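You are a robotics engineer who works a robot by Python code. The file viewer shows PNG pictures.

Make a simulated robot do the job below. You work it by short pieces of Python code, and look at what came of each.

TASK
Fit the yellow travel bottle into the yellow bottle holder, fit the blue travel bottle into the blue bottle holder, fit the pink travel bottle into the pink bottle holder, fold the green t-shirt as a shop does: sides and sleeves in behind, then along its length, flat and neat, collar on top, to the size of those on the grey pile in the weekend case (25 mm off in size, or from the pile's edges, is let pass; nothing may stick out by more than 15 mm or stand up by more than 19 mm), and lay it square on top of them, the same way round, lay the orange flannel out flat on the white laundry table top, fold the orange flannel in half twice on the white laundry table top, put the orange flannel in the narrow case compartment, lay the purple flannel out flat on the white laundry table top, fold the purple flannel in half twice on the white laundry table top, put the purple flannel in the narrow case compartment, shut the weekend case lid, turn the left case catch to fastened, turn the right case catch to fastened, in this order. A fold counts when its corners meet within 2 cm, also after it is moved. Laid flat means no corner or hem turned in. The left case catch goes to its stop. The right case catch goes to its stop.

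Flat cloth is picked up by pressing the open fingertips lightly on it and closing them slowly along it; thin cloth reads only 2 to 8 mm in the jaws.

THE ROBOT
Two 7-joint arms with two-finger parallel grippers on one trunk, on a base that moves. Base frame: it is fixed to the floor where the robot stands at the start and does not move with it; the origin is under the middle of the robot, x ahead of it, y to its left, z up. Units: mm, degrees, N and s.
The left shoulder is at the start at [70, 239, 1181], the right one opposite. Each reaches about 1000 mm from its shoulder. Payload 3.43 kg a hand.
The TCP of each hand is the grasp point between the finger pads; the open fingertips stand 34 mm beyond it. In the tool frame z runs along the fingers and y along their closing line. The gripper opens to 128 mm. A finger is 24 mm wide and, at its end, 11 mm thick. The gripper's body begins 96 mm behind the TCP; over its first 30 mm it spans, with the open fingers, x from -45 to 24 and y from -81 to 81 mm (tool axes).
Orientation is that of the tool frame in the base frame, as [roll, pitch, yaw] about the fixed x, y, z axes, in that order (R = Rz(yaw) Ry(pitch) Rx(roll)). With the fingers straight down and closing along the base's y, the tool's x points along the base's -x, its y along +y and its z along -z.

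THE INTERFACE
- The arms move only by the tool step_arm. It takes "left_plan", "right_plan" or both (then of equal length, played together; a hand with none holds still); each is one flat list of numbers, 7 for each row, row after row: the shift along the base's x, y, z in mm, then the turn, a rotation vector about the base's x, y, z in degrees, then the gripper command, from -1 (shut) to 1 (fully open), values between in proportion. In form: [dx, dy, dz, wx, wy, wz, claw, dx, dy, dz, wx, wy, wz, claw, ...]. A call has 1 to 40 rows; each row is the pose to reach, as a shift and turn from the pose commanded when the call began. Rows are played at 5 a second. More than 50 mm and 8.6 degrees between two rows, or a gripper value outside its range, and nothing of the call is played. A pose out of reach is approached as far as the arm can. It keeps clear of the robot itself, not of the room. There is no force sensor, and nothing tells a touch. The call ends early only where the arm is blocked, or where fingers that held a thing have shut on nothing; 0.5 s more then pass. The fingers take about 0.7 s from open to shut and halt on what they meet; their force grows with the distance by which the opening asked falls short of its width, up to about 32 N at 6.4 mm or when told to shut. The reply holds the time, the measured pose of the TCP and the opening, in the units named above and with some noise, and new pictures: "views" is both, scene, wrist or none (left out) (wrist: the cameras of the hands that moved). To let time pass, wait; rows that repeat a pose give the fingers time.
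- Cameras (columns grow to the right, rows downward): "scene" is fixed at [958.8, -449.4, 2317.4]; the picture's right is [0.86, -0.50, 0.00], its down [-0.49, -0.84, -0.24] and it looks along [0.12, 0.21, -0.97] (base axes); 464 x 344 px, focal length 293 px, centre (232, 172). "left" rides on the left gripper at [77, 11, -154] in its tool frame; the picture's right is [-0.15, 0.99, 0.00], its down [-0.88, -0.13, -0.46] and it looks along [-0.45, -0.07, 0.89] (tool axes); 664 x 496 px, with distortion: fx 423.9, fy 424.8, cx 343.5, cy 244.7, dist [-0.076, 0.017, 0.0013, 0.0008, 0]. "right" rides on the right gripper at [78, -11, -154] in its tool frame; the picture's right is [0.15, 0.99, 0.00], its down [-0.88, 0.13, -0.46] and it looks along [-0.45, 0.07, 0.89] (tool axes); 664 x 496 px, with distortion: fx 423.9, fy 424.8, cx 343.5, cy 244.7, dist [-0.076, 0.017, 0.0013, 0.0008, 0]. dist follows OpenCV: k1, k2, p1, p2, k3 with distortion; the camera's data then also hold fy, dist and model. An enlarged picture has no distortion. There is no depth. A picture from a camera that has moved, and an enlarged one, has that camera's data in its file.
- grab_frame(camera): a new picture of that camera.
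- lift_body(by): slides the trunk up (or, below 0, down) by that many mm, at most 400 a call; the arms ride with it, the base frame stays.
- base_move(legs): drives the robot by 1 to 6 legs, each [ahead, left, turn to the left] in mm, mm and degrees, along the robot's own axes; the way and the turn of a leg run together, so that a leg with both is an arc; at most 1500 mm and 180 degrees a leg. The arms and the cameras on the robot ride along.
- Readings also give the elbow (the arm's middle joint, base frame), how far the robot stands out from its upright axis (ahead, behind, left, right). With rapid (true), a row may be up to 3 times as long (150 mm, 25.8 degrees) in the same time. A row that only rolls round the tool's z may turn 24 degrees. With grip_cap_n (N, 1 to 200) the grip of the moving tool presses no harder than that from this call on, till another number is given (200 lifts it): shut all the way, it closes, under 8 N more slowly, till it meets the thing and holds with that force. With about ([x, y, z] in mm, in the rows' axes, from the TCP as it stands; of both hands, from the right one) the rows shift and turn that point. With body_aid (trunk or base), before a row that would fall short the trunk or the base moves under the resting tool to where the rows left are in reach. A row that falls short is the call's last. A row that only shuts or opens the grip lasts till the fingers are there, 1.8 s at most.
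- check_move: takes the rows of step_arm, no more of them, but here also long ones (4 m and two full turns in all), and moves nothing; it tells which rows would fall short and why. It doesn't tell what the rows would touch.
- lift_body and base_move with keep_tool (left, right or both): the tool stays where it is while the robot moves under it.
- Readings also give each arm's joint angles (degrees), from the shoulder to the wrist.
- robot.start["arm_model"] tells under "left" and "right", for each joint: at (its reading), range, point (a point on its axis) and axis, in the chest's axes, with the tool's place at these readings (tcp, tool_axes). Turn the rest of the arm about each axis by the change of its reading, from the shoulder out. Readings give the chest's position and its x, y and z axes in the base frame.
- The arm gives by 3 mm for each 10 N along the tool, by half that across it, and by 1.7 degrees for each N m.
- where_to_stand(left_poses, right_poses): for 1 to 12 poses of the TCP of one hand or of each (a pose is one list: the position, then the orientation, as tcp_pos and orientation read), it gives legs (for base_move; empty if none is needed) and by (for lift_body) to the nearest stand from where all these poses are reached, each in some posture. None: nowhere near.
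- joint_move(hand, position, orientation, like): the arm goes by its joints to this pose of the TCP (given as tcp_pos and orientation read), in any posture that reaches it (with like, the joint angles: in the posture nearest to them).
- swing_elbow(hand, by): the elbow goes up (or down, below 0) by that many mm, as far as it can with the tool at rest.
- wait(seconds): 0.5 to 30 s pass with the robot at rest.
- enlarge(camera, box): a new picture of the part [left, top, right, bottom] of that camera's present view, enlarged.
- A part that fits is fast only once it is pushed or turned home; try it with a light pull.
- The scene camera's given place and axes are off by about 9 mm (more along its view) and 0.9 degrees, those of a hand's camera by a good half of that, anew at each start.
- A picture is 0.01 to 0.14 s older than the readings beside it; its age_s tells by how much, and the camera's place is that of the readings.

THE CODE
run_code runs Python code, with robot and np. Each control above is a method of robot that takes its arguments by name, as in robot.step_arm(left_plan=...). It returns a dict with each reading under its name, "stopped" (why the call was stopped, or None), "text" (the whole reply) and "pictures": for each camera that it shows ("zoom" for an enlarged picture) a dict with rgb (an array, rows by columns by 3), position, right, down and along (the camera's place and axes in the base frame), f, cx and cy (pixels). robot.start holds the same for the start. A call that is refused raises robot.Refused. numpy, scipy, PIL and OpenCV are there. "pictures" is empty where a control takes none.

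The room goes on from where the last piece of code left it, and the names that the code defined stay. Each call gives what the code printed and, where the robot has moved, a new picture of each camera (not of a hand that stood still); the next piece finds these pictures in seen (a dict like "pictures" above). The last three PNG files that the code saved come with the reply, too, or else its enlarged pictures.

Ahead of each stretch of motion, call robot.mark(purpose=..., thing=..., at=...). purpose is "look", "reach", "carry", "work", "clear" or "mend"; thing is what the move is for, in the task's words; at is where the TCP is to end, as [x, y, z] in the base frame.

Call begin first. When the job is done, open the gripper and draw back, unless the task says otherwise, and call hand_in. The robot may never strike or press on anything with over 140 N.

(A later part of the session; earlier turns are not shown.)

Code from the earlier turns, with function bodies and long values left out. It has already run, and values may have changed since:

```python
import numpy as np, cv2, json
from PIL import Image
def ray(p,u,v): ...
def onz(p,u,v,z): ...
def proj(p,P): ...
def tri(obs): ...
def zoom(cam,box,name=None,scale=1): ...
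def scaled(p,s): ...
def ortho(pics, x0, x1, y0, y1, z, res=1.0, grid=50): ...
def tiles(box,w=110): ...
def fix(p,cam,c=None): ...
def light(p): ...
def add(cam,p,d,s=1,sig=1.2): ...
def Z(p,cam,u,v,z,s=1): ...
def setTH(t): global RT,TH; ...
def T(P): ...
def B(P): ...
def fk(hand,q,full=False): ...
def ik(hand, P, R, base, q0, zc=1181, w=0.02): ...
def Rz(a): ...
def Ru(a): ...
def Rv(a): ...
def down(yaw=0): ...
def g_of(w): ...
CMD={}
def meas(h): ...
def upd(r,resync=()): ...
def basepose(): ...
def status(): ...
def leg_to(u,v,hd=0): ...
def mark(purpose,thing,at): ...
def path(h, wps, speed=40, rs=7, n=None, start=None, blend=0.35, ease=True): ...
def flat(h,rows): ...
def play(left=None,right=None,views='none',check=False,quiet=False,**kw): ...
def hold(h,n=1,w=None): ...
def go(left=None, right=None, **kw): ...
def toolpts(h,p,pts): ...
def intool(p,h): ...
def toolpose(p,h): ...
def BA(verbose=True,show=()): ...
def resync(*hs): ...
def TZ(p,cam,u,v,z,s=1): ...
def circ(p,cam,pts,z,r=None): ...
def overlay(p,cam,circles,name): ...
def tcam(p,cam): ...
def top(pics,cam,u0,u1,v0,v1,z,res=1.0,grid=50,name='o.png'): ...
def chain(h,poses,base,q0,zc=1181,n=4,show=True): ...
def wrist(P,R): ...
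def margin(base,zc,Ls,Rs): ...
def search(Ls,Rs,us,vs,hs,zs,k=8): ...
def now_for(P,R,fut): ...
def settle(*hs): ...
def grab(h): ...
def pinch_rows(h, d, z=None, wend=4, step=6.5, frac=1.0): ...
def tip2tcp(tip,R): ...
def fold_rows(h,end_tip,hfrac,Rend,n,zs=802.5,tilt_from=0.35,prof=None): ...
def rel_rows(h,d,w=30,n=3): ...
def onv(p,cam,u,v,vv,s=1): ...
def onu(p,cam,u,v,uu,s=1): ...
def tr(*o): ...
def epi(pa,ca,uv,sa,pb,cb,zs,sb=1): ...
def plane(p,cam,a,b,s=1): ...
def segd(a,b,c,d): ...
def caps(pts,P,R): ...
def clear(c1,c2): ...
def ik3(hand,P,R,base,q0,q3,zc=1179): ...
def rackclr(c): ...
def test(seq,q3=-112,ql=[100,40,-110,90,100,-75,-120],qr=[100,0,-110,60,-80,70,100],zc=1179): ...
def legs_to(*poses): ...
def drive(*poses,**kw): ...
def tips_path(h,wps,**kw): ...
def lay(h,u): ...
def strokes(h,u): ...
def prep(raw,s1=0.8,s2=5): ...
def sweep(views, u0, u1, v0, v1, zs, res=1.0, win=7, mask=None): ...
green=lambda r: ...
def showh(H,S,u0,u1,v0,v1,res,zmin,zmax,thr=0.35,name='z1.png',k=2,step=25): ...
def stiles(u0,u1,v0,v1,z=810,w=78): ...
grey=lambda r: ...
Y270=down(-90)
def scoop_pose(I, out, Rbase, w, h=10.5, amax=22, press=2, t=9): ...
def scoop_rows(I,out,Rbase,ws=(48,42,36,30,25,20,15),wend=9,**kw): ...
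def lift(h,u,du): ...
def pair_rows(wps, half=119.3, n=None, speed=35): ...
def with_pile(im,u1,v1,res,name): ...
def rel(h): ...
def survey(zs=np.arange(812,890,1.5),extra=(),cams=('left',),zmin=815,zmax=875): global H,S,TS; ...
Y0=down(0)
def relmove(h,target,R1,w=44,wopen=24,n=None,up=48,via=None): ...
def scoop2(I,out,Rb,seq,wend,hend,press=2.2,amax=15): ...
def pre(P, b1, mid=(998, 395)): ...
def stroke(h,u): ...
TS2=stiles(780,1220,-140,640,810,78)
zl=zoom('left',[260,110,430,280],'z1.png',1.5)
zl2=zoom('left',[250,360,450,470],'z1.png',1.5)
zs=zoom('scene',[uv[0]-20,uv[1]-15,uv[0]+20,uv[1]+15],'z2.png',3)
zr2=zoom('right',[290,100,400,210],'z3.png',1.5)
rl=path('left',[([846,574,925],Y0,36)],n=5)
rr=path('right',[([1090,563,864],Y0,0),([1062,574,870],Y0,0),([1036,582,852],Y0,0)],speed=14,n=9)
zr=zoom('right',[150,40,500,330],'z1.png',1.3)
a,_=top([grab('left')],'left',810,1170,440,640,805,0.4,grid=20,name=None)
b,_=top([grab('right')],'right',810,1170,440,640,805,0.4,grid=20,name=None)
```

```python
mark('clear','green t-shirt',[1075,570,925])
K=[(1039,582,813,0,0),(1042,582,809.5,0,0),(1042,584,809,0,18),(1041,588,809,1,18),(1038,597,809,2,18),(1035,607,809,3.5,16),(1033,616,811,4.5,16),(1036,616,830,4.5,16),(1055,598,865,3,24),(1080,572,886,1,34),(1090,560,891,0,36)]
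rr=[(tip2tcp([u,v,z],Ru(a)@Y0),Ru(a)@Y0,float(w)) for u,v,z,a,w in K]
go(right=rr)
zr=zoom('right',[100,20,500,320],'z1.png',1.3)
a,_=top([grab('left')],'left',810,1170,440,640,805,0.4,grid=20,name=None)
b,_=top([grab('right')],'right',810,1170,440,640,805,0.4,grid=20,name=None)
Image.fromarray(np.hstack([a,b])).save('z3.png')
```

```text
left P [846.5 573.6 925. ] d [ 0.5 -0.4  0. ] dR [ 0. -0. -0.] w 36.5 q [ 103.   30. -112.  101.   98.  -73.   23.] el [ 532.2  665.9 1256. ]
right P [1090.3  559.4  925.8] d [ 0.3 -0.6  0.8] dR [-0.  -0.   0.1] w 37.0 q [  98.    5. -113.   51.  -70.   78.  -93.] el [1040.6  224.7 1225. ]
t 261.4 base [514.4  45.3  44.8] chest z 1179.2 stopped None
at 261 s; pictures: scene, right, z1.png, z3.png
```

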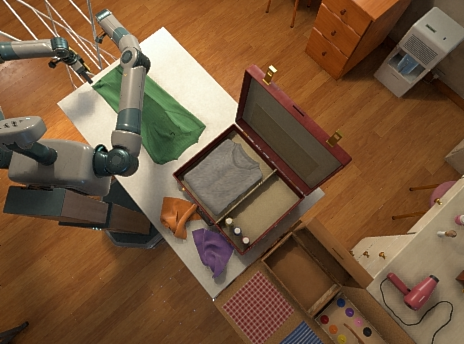

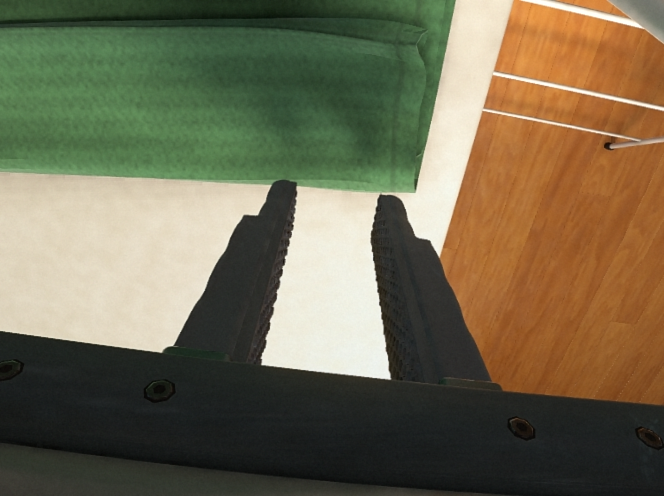

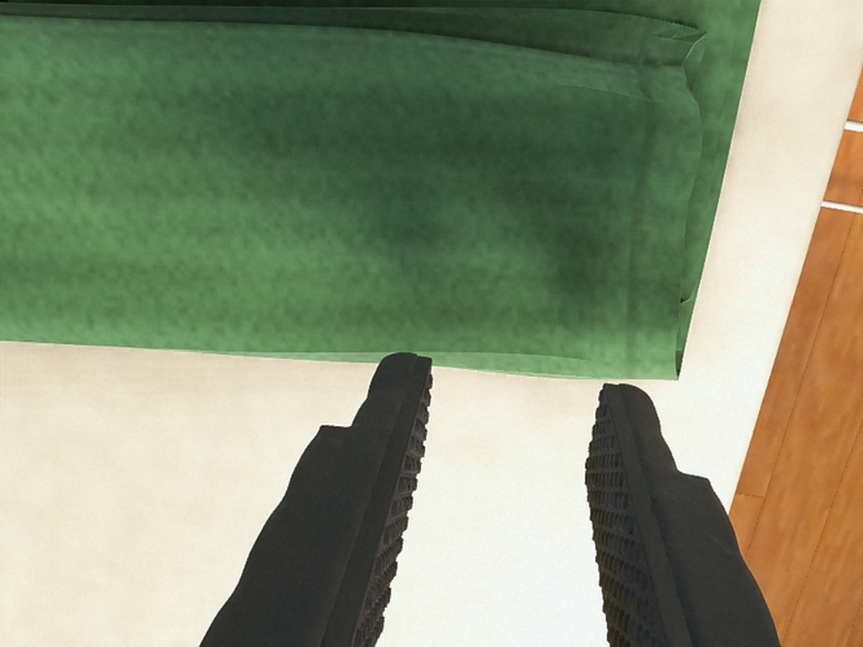

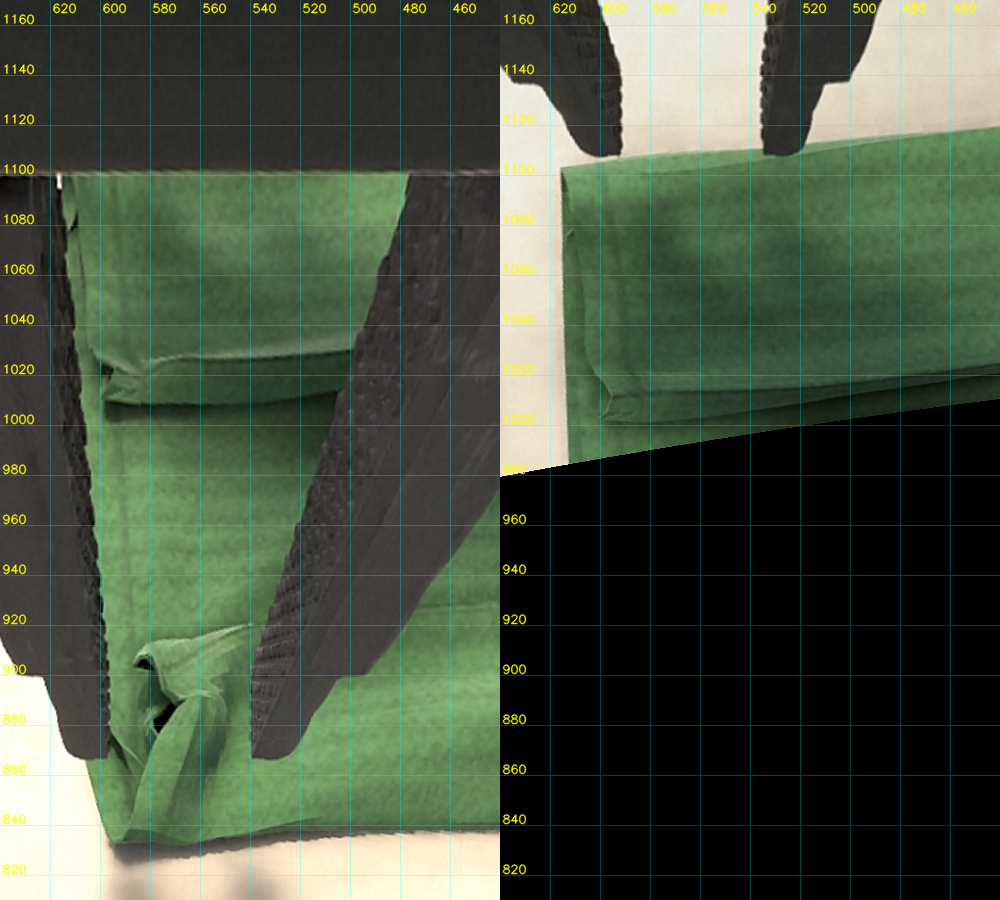

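```python
mark('mend','green t-shirt',[912,584,848])
rl=path('left',[([888,581,885],Y0,30),([893,582,846],Y0,30)],speed=[26,14],n=7)
rl+=[(np.array([893,582,846.]),Y0,0.)]*2
rr=path('right',[([1125,520,945],Y0,36)],n=5)
go(left=rl,right=rr)
zl=zoom('left',[200,90,480,300],'z1.png',1.3)
```

```text
left P [894.1 581.  846.3] d [ 1.1 -1.   0.3] dR [-0.2  0.2 -0.1] w 2.5 q [  95.   23. -113.   89.   95.  -69.   19.] el [ 582.5  651.8 1203. ]
right P [1125.6  519.1  945.6] d [ 0.6 -0.9  0.6] dR [-0.  -0.   0.1] w 37.0 q [ 100.   12. -113.   57.  -70.   78.  -93.] el [1071.3  185.7 1243. ]
t 264.3 base [514.4  45.3  44.8] chest z 1179.6 stopped None
at 264 s; pictures: scene, right, left, z1.png
```

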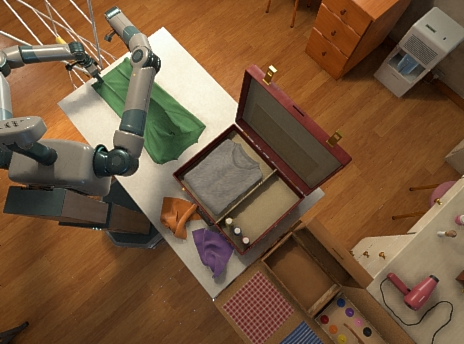

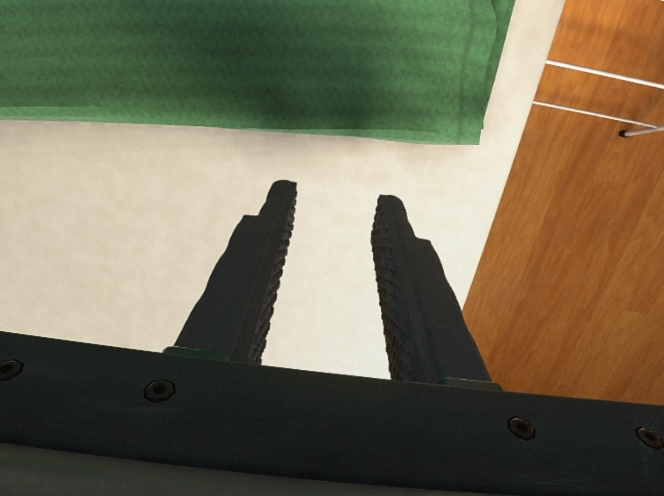

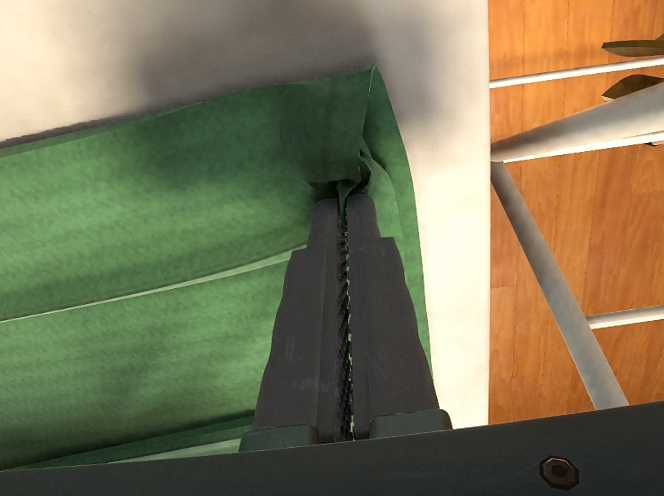

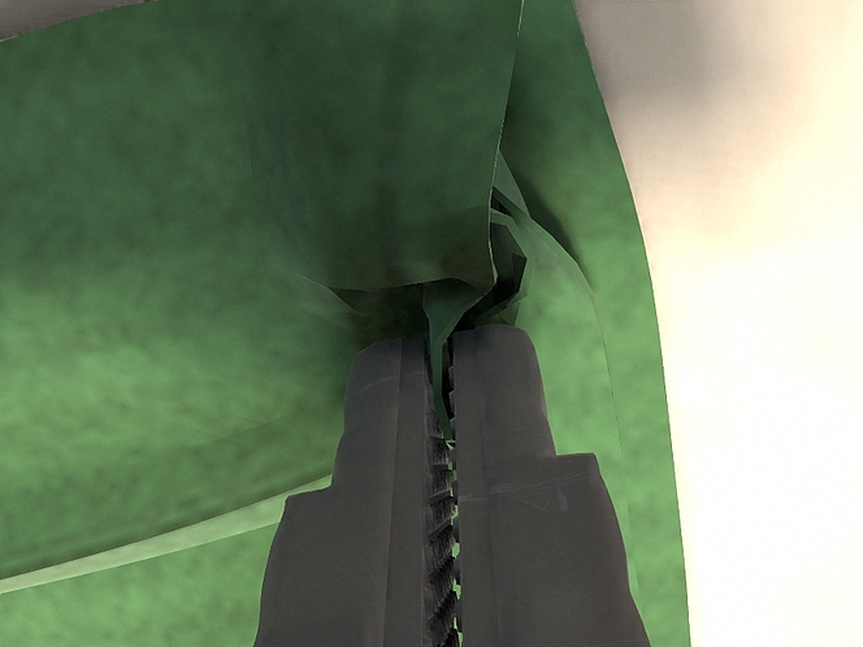

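```python
rl=path('left',[([902,583,856],Y0,0),([918,584,851],Y0,0)],speed=9,n=5)
go(left=rl)
zl=zoom('left',[170,20,480,300],'z1.png',1.3)
a,_=top([grab('left')],'left',810,1170,440,640,805,0.4,grid=20,name='z3.png')
```

```text
left P [919.1 582.9 851.8] d [ 1.1 -1.1  0.8] dR [-0.1  0.2 -0. ] w 2.5 q [  95.   20. -113.   84.   97.  -70.   17.] el [ 603.9  640.9 1203. ]
right P [1125.6  518.8  945.5] d [ 0.6 -1.2  0.5] dR [0.1 0.  0.1] w 37.0 q [ 100.   12. -113.   57.  -70.   78.  -94.] el [1070.4  186.8 1242. ]
t 265.8 base [514.4  45.2  44.8] chest z 1180.6 stopped None
at 266 s; pictures: scene, left, z1.png, z3.png
```

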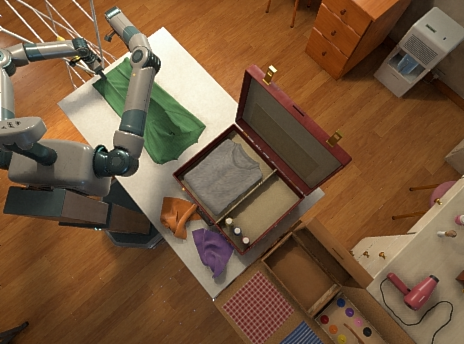

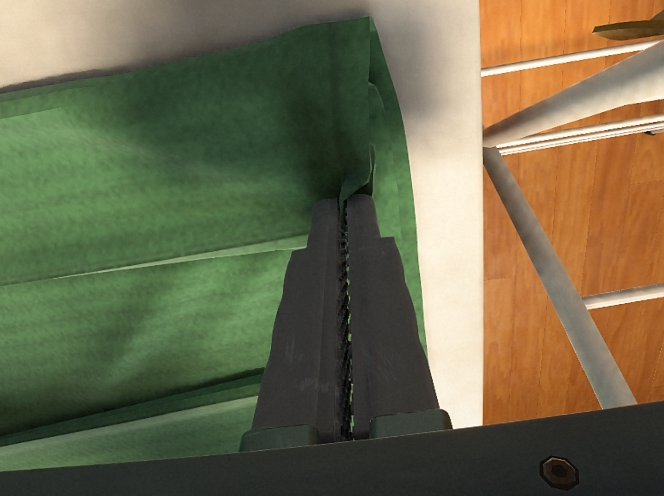

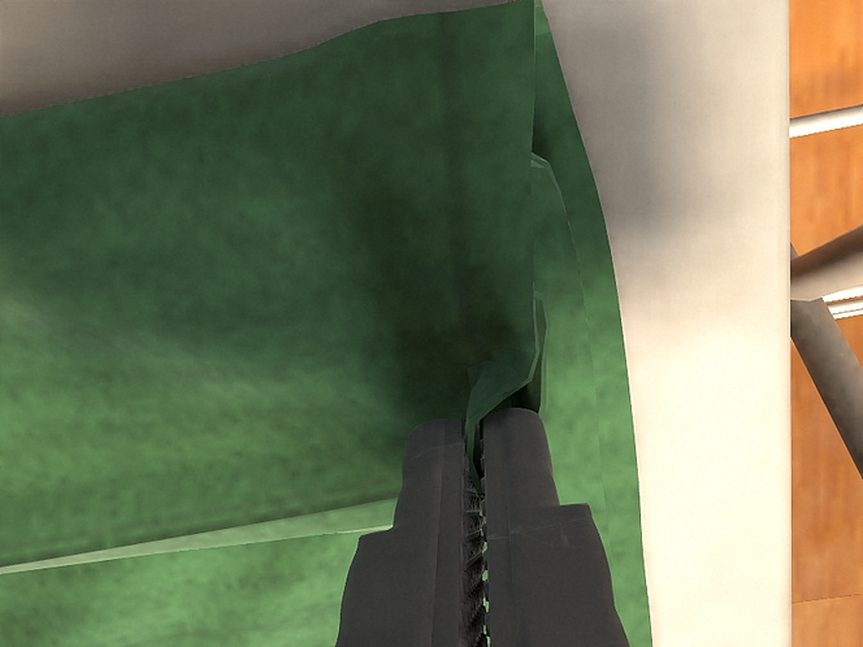

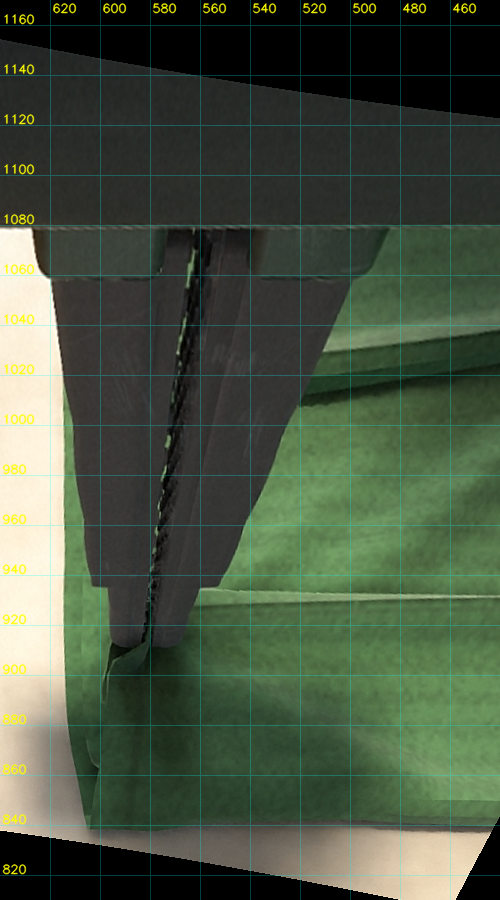

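```python
mark('clear','green t-shirt',[900,520,950])
K=[(916,584,813,0,0),(914,584,809.5,0,0),(914,586,809,0,18),(915,590,809,1,18),(917,599,809,2,18),(919,609,809,3.5,16),(920,617,811,4.5,16),(919,616,830,4.5,16),(912,596,868,3,24),(904,555,900,1,34),(900,525,912,0,40)]
rl=[(tip2tcp([u,v,z],Ru(a)@Y0),Ru(a)@Y0,float(w)) for u,v,z,a,w in K]
go(left=rl)
TS2=stiles(780,1220,-140,640,810,78)
im,_=top(TS2,'scene',780,1220,-150,650,806,0.6,name='z1.png')
```

```text
Traceback (most recent call last):
  File "code126", line 4, in <module>
    go(left=rl)
    ~~^^^^^^^^^
  File "code17", line 11, in go
    return play(left=left,right=right,**kw)
  File "code11", line 89, in play
    r=robot.step_arm(**args,**kw); LAST['r']=r
Refused: row 10 steps farther than a row can; nothing moved
at 266 s; pictures: scene
```

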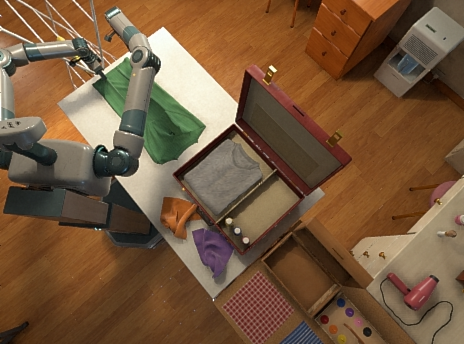

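```python
K=K[:8]+[(913,601,863,3,24),(906,570,892,1.5,32),(901,540,908,0.5,38),(900,525,912,0,40)]
rl=[(tip2tcp([u,v,z],Ru(a)@Y0),Ru(a)@Y0,float(w)) for u,v,z,a,w in K]
go(left=rl)
TS2=stiles(780,1220,-140,640,810,78)
im,_=top(TS2,'scene',780,1220,-150,650,806,0.6,name='z1.png')
```

```text
left P [901.4 524.1 945.8] d [ 1.4 -0.9 -0.2] dR [ 0.1 -0.2 -0. ] w 41.0 q [ 104.   21. -109.   97.  101.  -75.   27.] el [ 590.4  639.2 1267. ]
right P [1125.7  519.7  945.4] d [ 0.7 -0.3  0.4] dR [-0.  -0.   0.1] w 37.0 q [ 100.   12. -113.   57.  -70.   78.  -93.] el [1071.3  185.7 1243. ]
t 269.3 base [514.5  45.4  44.8] chest z 1179.9 stopped None
at 270 s; pictures: scene, left, z1.png
```

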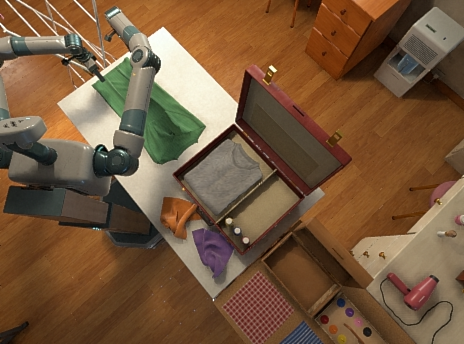

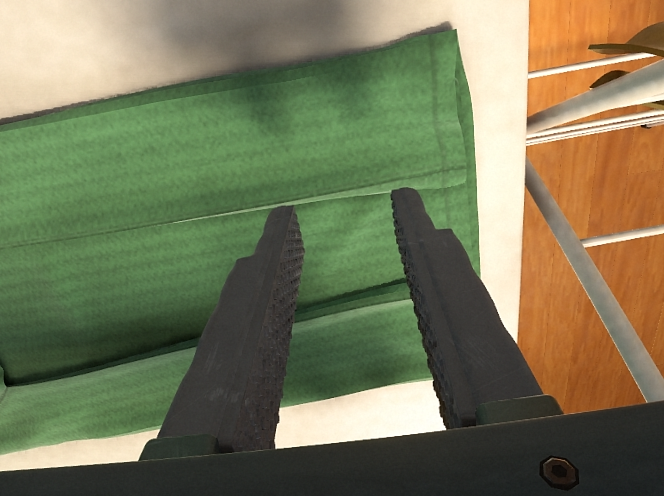

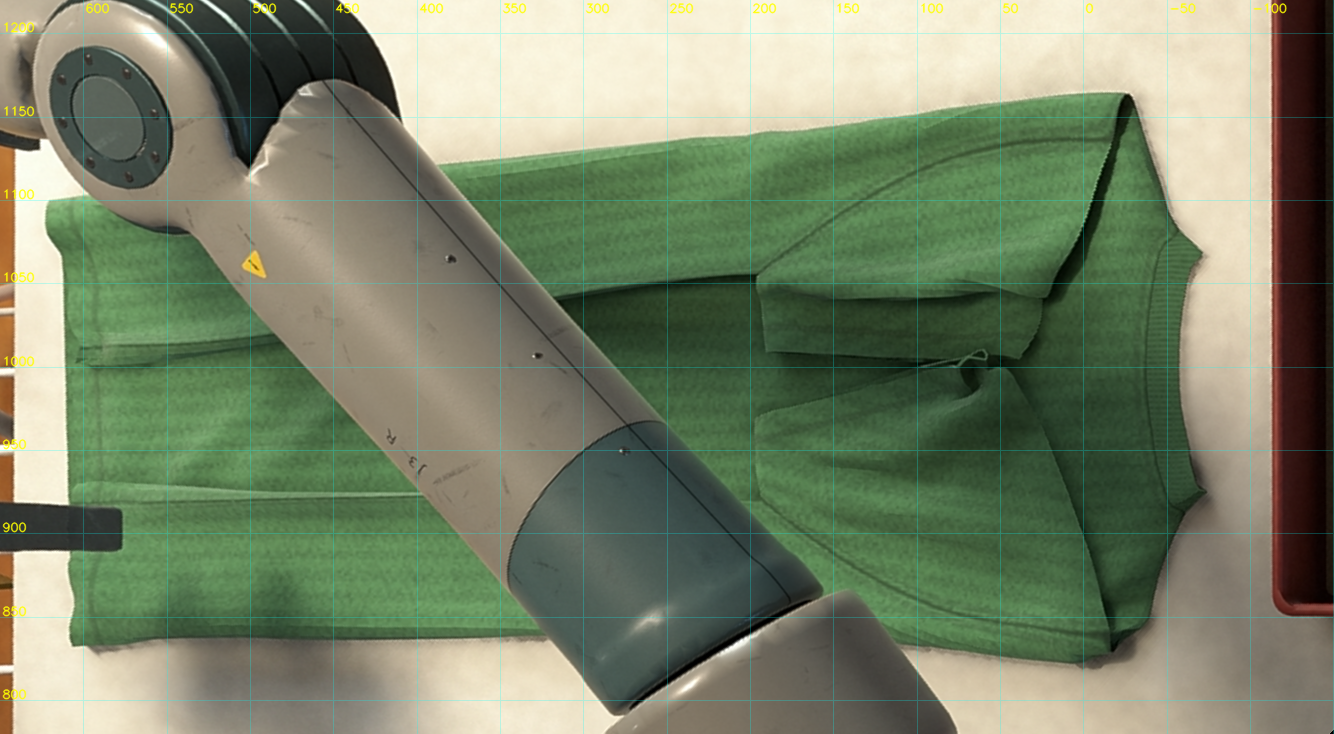

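```python
b2=(480,-60,25)
seq=[(b2,np.array([930,260,945.]),Y270,np.array([1025,60,839.]),Y270),
     (b2,np.array([980,70,839.]),Y270,np.array([1250,20,930.]),Y270),
     (b2,np.array([1070,55,850.]),Y270,np.array([1270,20,930.]),Y270),
     (b2,np.array([930,270,945.]),Y270,np.array([930,55,850.]),Y270)]
test(seq,q3=-110,ql=[104,21,-109,97,101,-75,90],qr=[100,12,-113,57,-70,78,-20])
print([ (j['range']) for j in robot.start['arm_model']['left']['joints']] if 'joints' in robot.start['arm_model']['left'] else robot.start['arm_model']['left'].keys())
mark('mend','green t-shirt',[1216,176,945])
drive(b2)
```

```text
[ 105.   28. -110.  111.   98.  -74.  -35.] 0 [ 716.  506. 1272.] | [  92.   30. -110.  110.  -95.   72.   15.] 0 [1075. -256. 1184.] clr 77 rack 124
   [  93.    2. -110.   97.   91.  -70.  -21.] 0 [ 838.  355. 1190.] | [  99.   31. -110.   71.  -78.   78.  -27.] 0 [1072. -260. 1229.] clr 119 rack 275
   [  93.   -6. -110.   75.   98.  -71.  -35.] 0 [ 858.  297. 1190.] | [  98.   29. -110.   66.  -77.   79.  -31.] 0 [1072. -248. 1225.] clr 53 rack 333
   [ 105.   29. -110.  111.   98.  -74.  -37.] 0 [ 710.  511. 1270.] | [  93.   27. -110.  124.  -98.   73.   32.] 0 [1074. -233. 1189.] clr 67 rack 119
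dict_keys(['at', 'range', 'point', 'axis', 'slides', 'tcp', 'tool_axes'])
left settled [1004.6  260.5  947. ]
right settled [1214.4  181.2  946. ]
left P [1004.6  260.5  946.8] d [-0.  -0.  -0.2] dR [0. 0. 0.] w 41.0 q [ 104.   21. -109.   97.  101.  -75.   27.] el [ 750.8  473.5 1267. ]
right P [1214.5  180.9  946.1] d [ 0.1 -0.3  0.1] dR [-0.  0.  0.] w 37.0 q [ 100.   12. -113.   58.  -70.   78.  -93.] el [1051.1 -114.4 1243. ]
t 271.7 base [480.4 -58.5  25.5] chest z 1179.9 stopped None
at 272 s; pictures: scene, right, left
```

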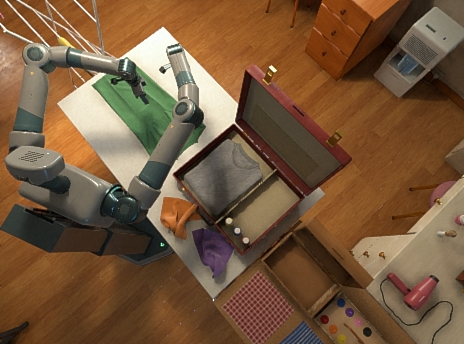

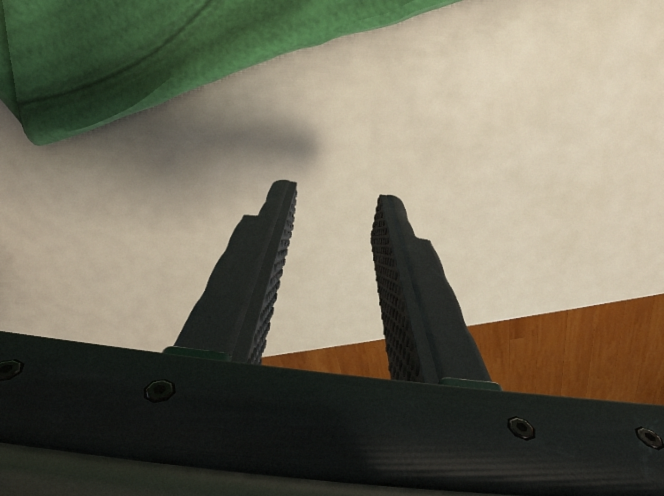

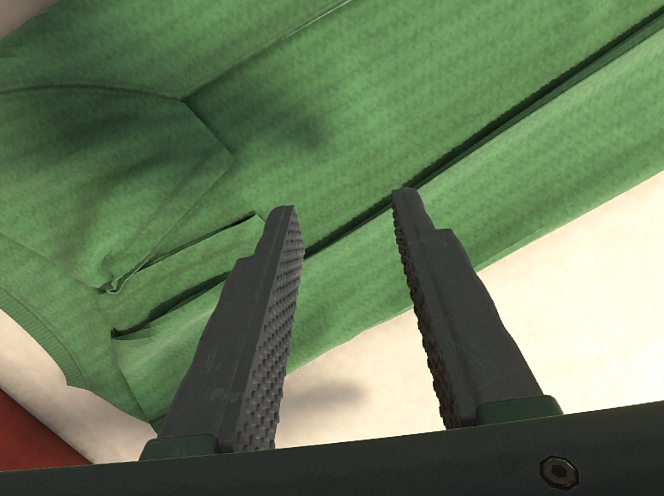

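```python
zl0=zoom('left',[60,120,300,360],'z3.png',1.5)
mark('mend','green t-shirt',[1030,70,915])
rl=path('left',[([945,285,945],Y270,44)],n=13)
rr=path('right',[([1130,90,945],down(-62),44),([1032,70,915],Y270,44)],n=13)
go(left=rl,right=rr)
zr=zoom('right',[150,0,520,330],'z1.png',1.5)
a,_=top([grab('right')],'right',900,1180,-40,220,808,0.35,grid=20,name='z2.png')
```

```text
left P [945.1 286.  944.4] d [ 0.1  1.  -0.6] dR [-0.2 -0.   0.2] w 44.1 q [ 102.   30. -106.  108.   97.  -78.  -39.] el [ 706.1  519.1 1251. ]
right P [1031.7   70.5  914.5] d [-0.3  0.5 -0.5] dR [-0.1 -0.1  0.2] w 44.1 q [ 113.   25. -126.  111.  -78.   60.   11.] el [1053.8 -225.6 1318. ]
t 274.8 base [480.3 -58.4  25.5] chest z 1179.5 stopped None
at 275 s; pictures: scene, right, left, z3.png, z1.png, z2.png
```

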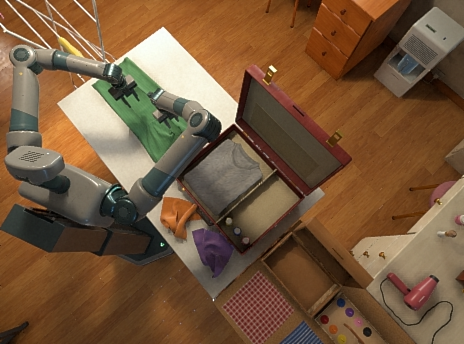

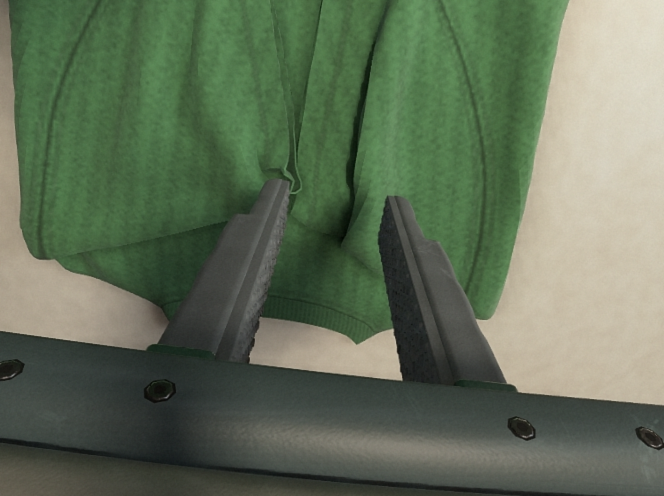

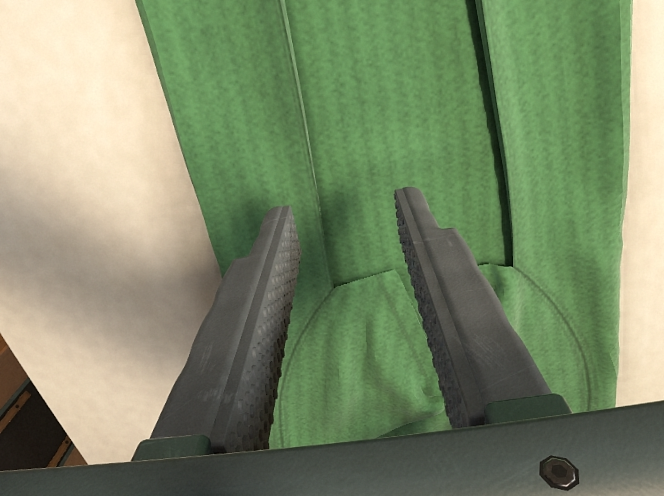

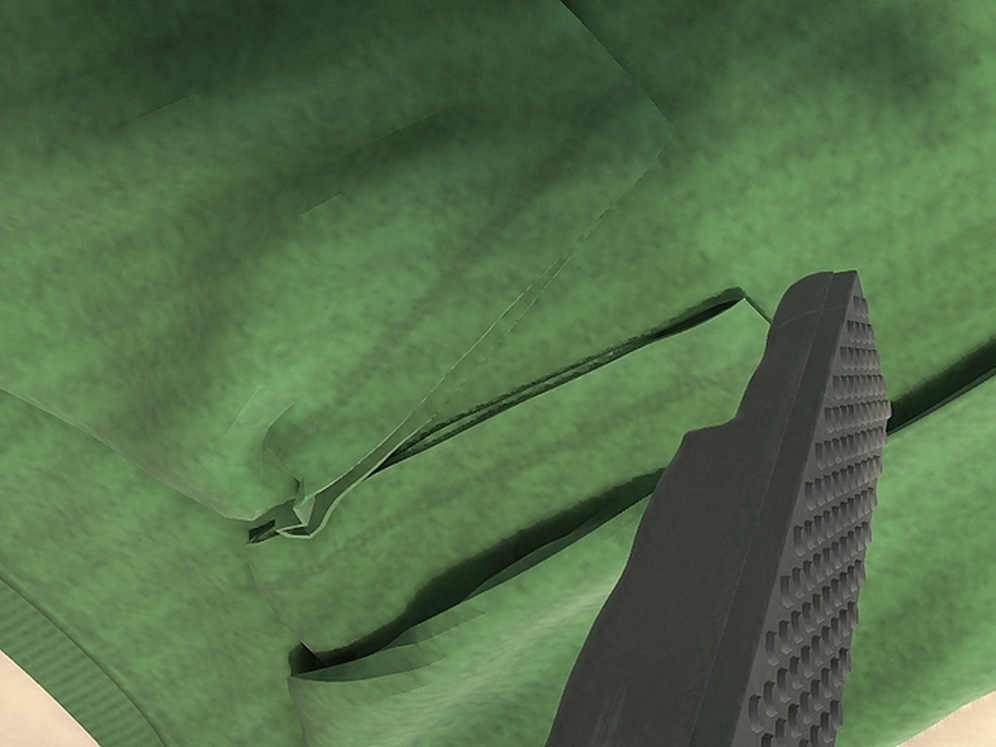

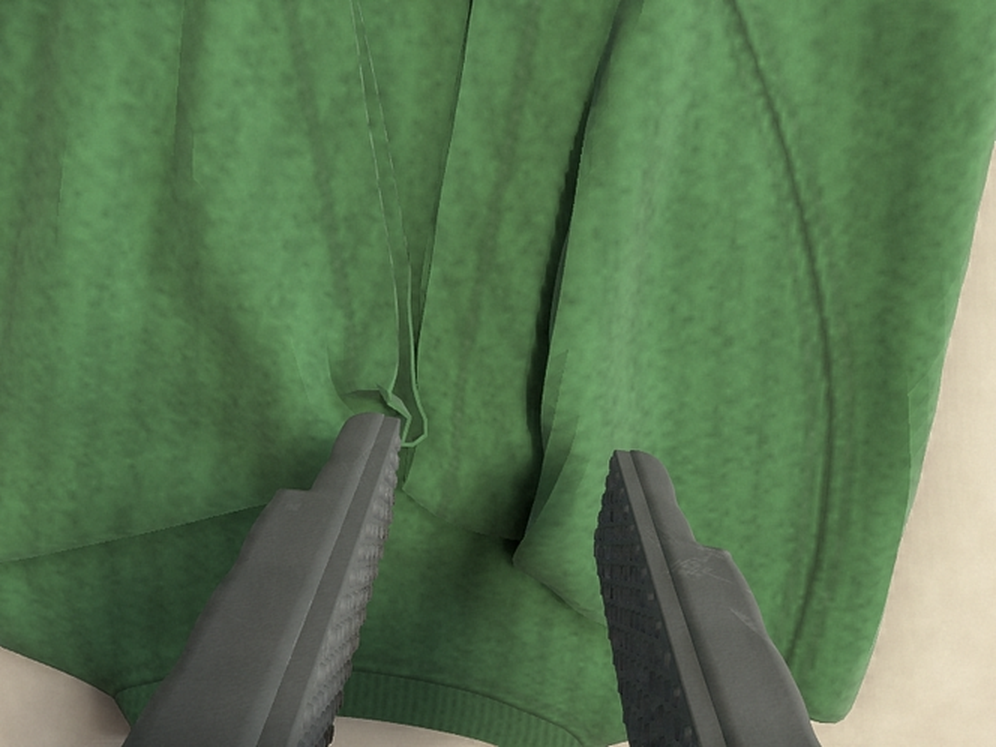

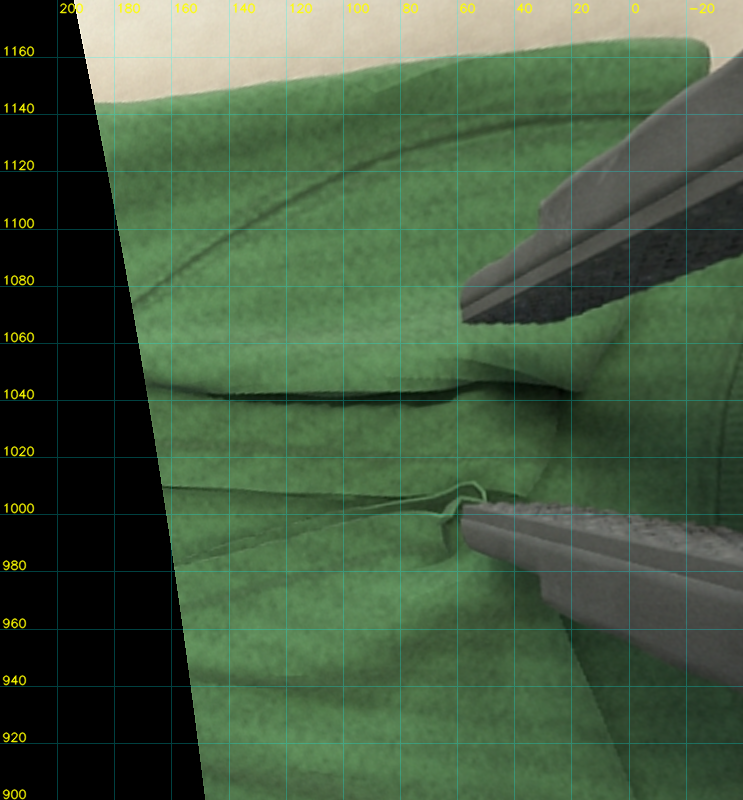

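```python
V=[[tcam(p,'scene') for p in TS2],[tcam(zr,'right')],[tcam(zl0,'left')]]
H,S=sweep(V,880,1160,0,200,np.arange(800,840,0.75),0.5,4,green)
showh(H,S,880,1160,0,200,0.5,800,830,name='z1.png',k=2,step=12.5)
print(tr((zr,'right',425,436,1.5),(zl0,'left',312,535,1.5)))
print(tr((zr,'right',515,560,1.5),(zl0,'left',290,677,1.5)))
print(tr((zr,'right',403,488,1.5),(zl0,'left',248,543,1.5)))
print(tr((zr,'right',383,390,1.5),(zl0,'left',303,480,1.5)))
```

```text
(array([1011.2,   55.3,  813.1]), [0.5, 0.5])
(array([1042.7,   20.5,  815.3]), [0.8, 0.8])
(array([1006.2,   36.7,  810. ]), [0.7, 0.7])
(array([997.7,  67.5, 815.7]), [1.1, 1.1])
at 275 s; pictures: z1.png
```

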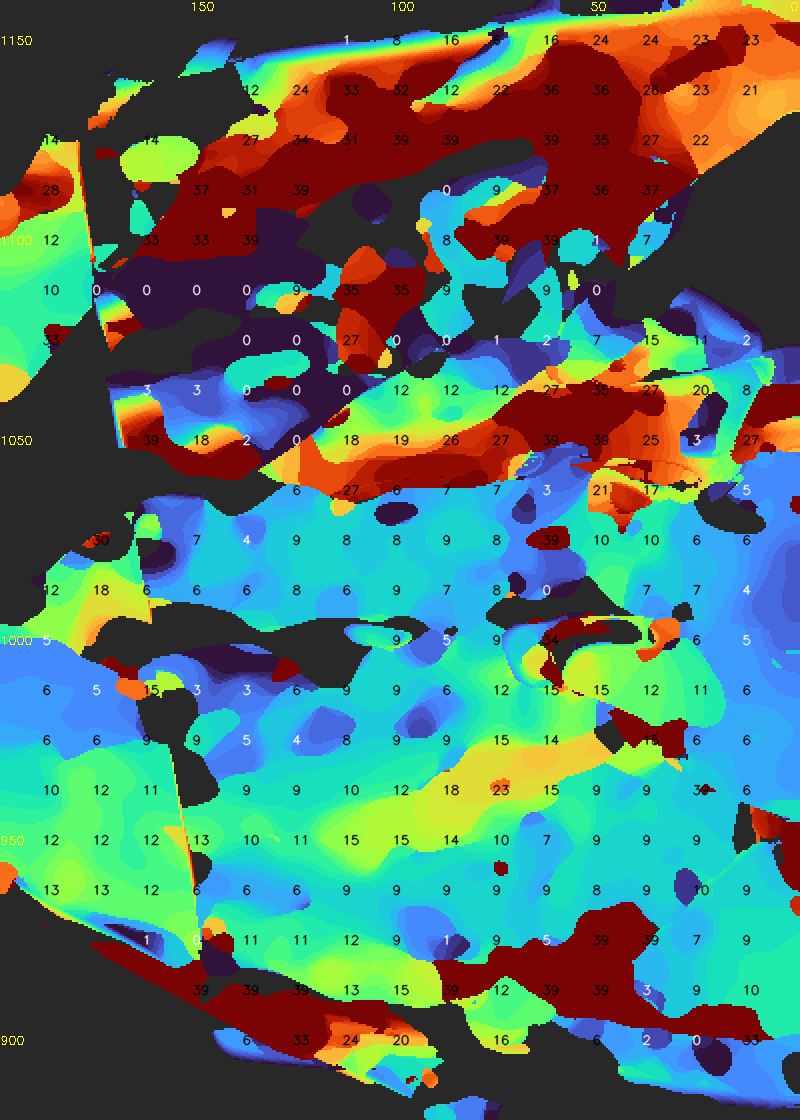

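```python
om=np.array([-1.,0,0])
IR=np.array([1037,121,805.])
P,R=scoop_pose(IR,om,Y270,32,h=1.9,press=2.0)
mark('mend','green t-shirt',P)
rr=path('right',[([1016,119,880],R,22),([1015.5,121,845],R,22)],speed=[24,14],n=7)
rr+=[(P+[0,0,6.5],R,32.),(P+[0,0,5],R,32.),(P,R,32.),(P,R,32.)]
rl=path('left',[([940,305,950],Y270,36)],n=4)
go(left=rl,right=rr)
zr=zoom('right',[190,60,490,300],'z1.png',1.5)
```

```text
left P [939.4 306.6 949.7] d [-0.6  1.6 -0.3] dR [-0.2 -0.   0.1] w 37.0 q [ 103.   32. -107.  108.   98.  -77.  -42.] el [ 691.8  529.7 1257. ]
right P [1019.   122.1  838.7] d [-0.5  1.1  2.5] dR [-0.4  0.3  0.2] w 31.9 q [ 104.   16. -127.  105.  -86.   56.   19.] el [1058.4 -154.3 1265. ]
t 277.2 base [480.3 -58.4  25.5] chest z 1180.0 stopped None
at 277 s; pictures: scene, right, left, z1.png
```

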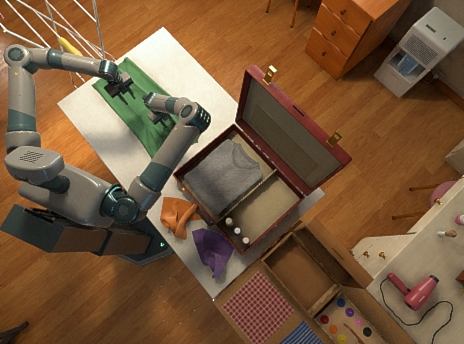

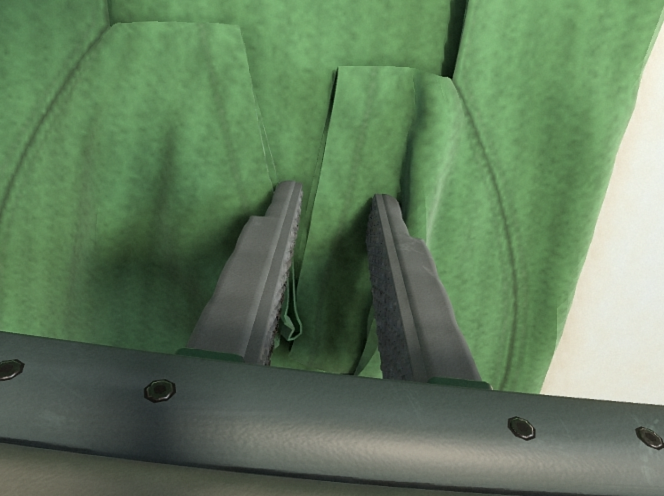

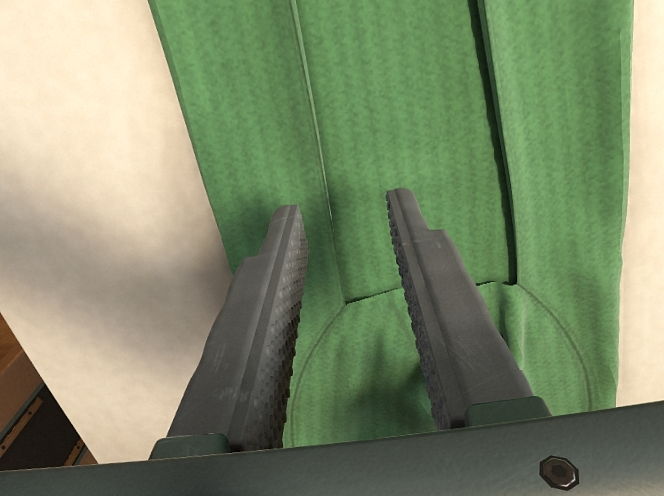

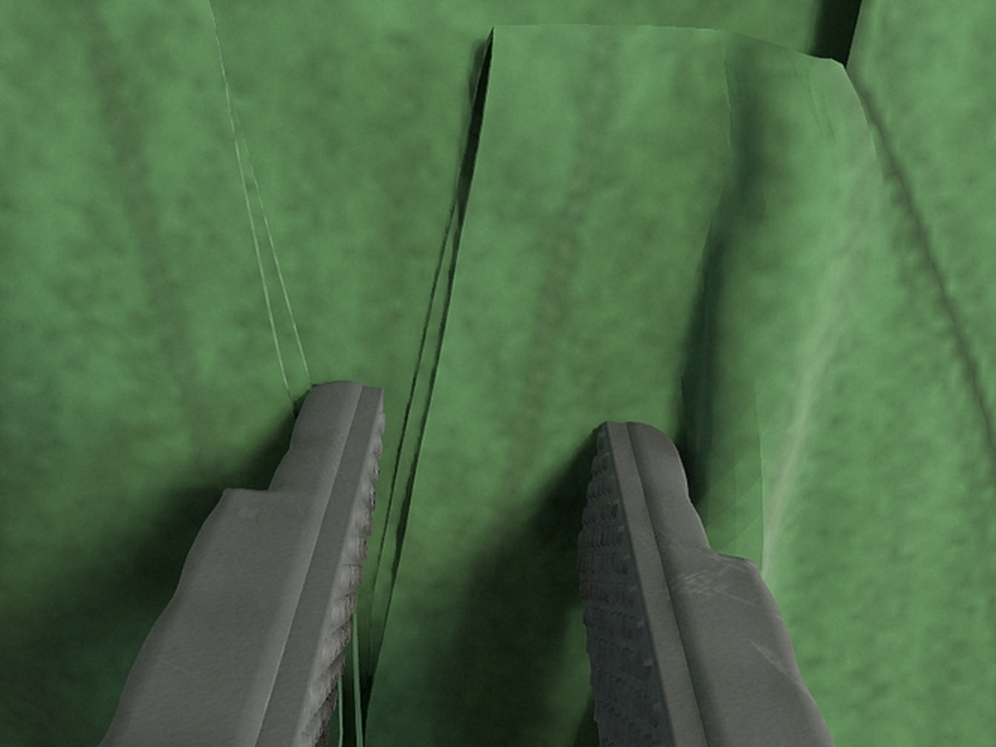

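```python
rr=[scoop_pose(IR,om,Y270,28,h=1.9,press=-1.5)+(28.,),scoop_pose(IR,om,Y270,28,h=1.9,press=1.8)+(28.,)]
rr+=scoop_rows(IR,om,Y270,ws=(24,20,16,13),wend=4,h=1.9,press=1.8,amax=6)
go(right=rr)
zr=zoom('right',[190,60,490,300],'z1.png',1.5)
```

```text
left P [939.6 306.8 949.5] d [-0.4  1.8 -0.5] dR [-0.2 -0.   0.1] w 37.0 q [ 103.   32. -107.  108.   98.  -77.  -42.] el [ 691.8  529.7 1257. ]
right P [1030.7  122.3  839. ] d [-0.8  1.3  2.2] dR [0.1 0.5 0.2] w 5.5 q [ 105.   16. -128.  106.  -90.   56.   21.] el [1057.4 -154.1 1268. ]
t 279.1 base [480.3 -58.4  25.5] chest z 1179.8 stopped None
at 279 s; pictures: scene, right, z1.png
```

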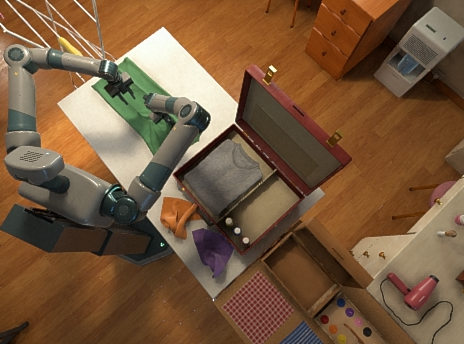

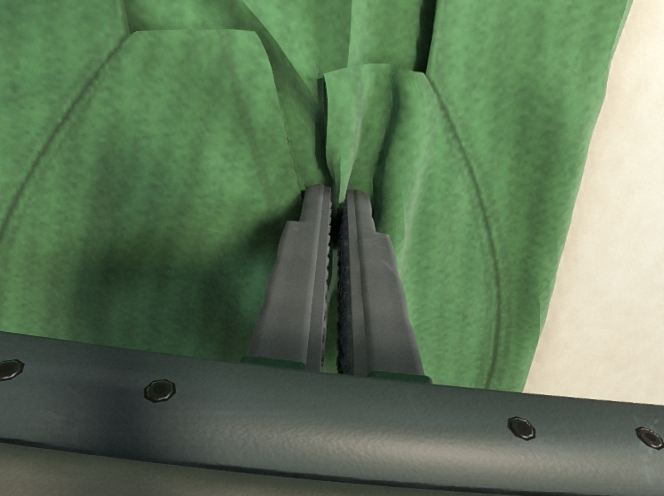

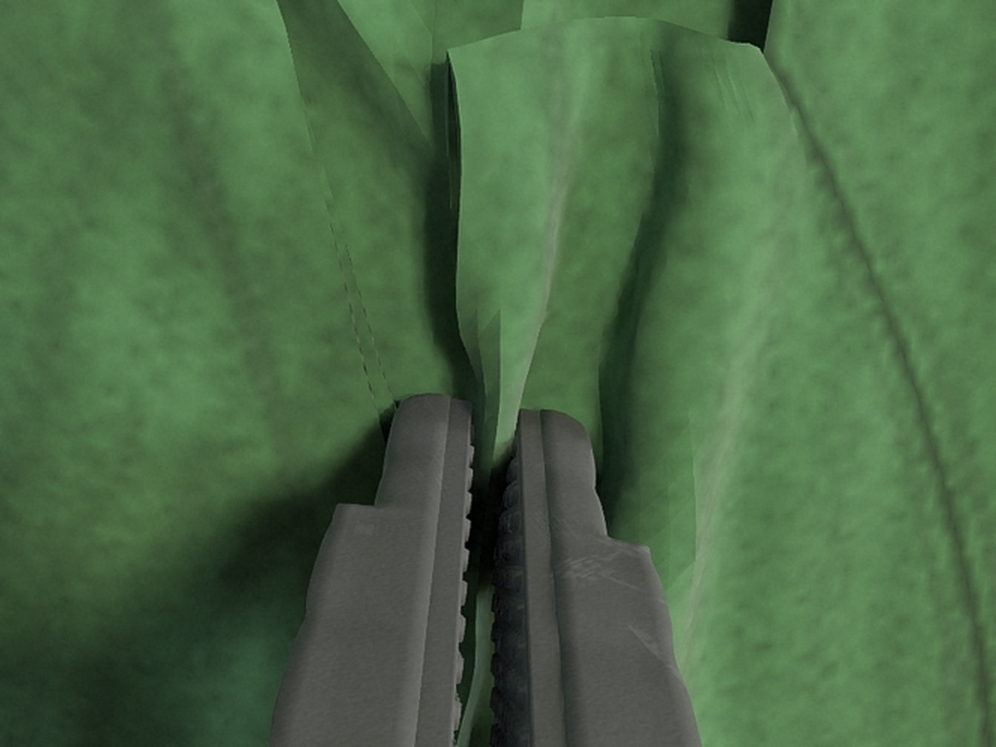

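```python
P,R,_=CMD['right']
mark('mend','green t-shirt',P+[0,0,32])
go(right=path('right',[(P+[-2,0,32],R,0)],speed=11))
zr=zoom('right',[190,0,490,300],'z1.png',1.5)
zl=zoom('left',[330,250,600,440],'z2.png',1.5)
```

```text
left P [939.8 306.8 949.4] d [-0.2  1.8 -0.6] dR [-0.2 -0.   0.1] w 37.0 q [ 103.   32. -107.  108.   98.  -77.  -42.] el [ 691.8  529.7 1257. ]
right P [1029.3  120.9  868.5] d [-0.1 -0.1 -0.3] dR [-0.2 -0.   0.2] w 5.3 q [ 108.   17. -126.  107.  -88.   58.   21.] el [1054.2 -160.6 1288. ]
t 281.3 base [480.3 -58.4  25.5] chest z 1179.8 stopped None
at 282 s; pictures: scene, right, z1.png, z2.png
```

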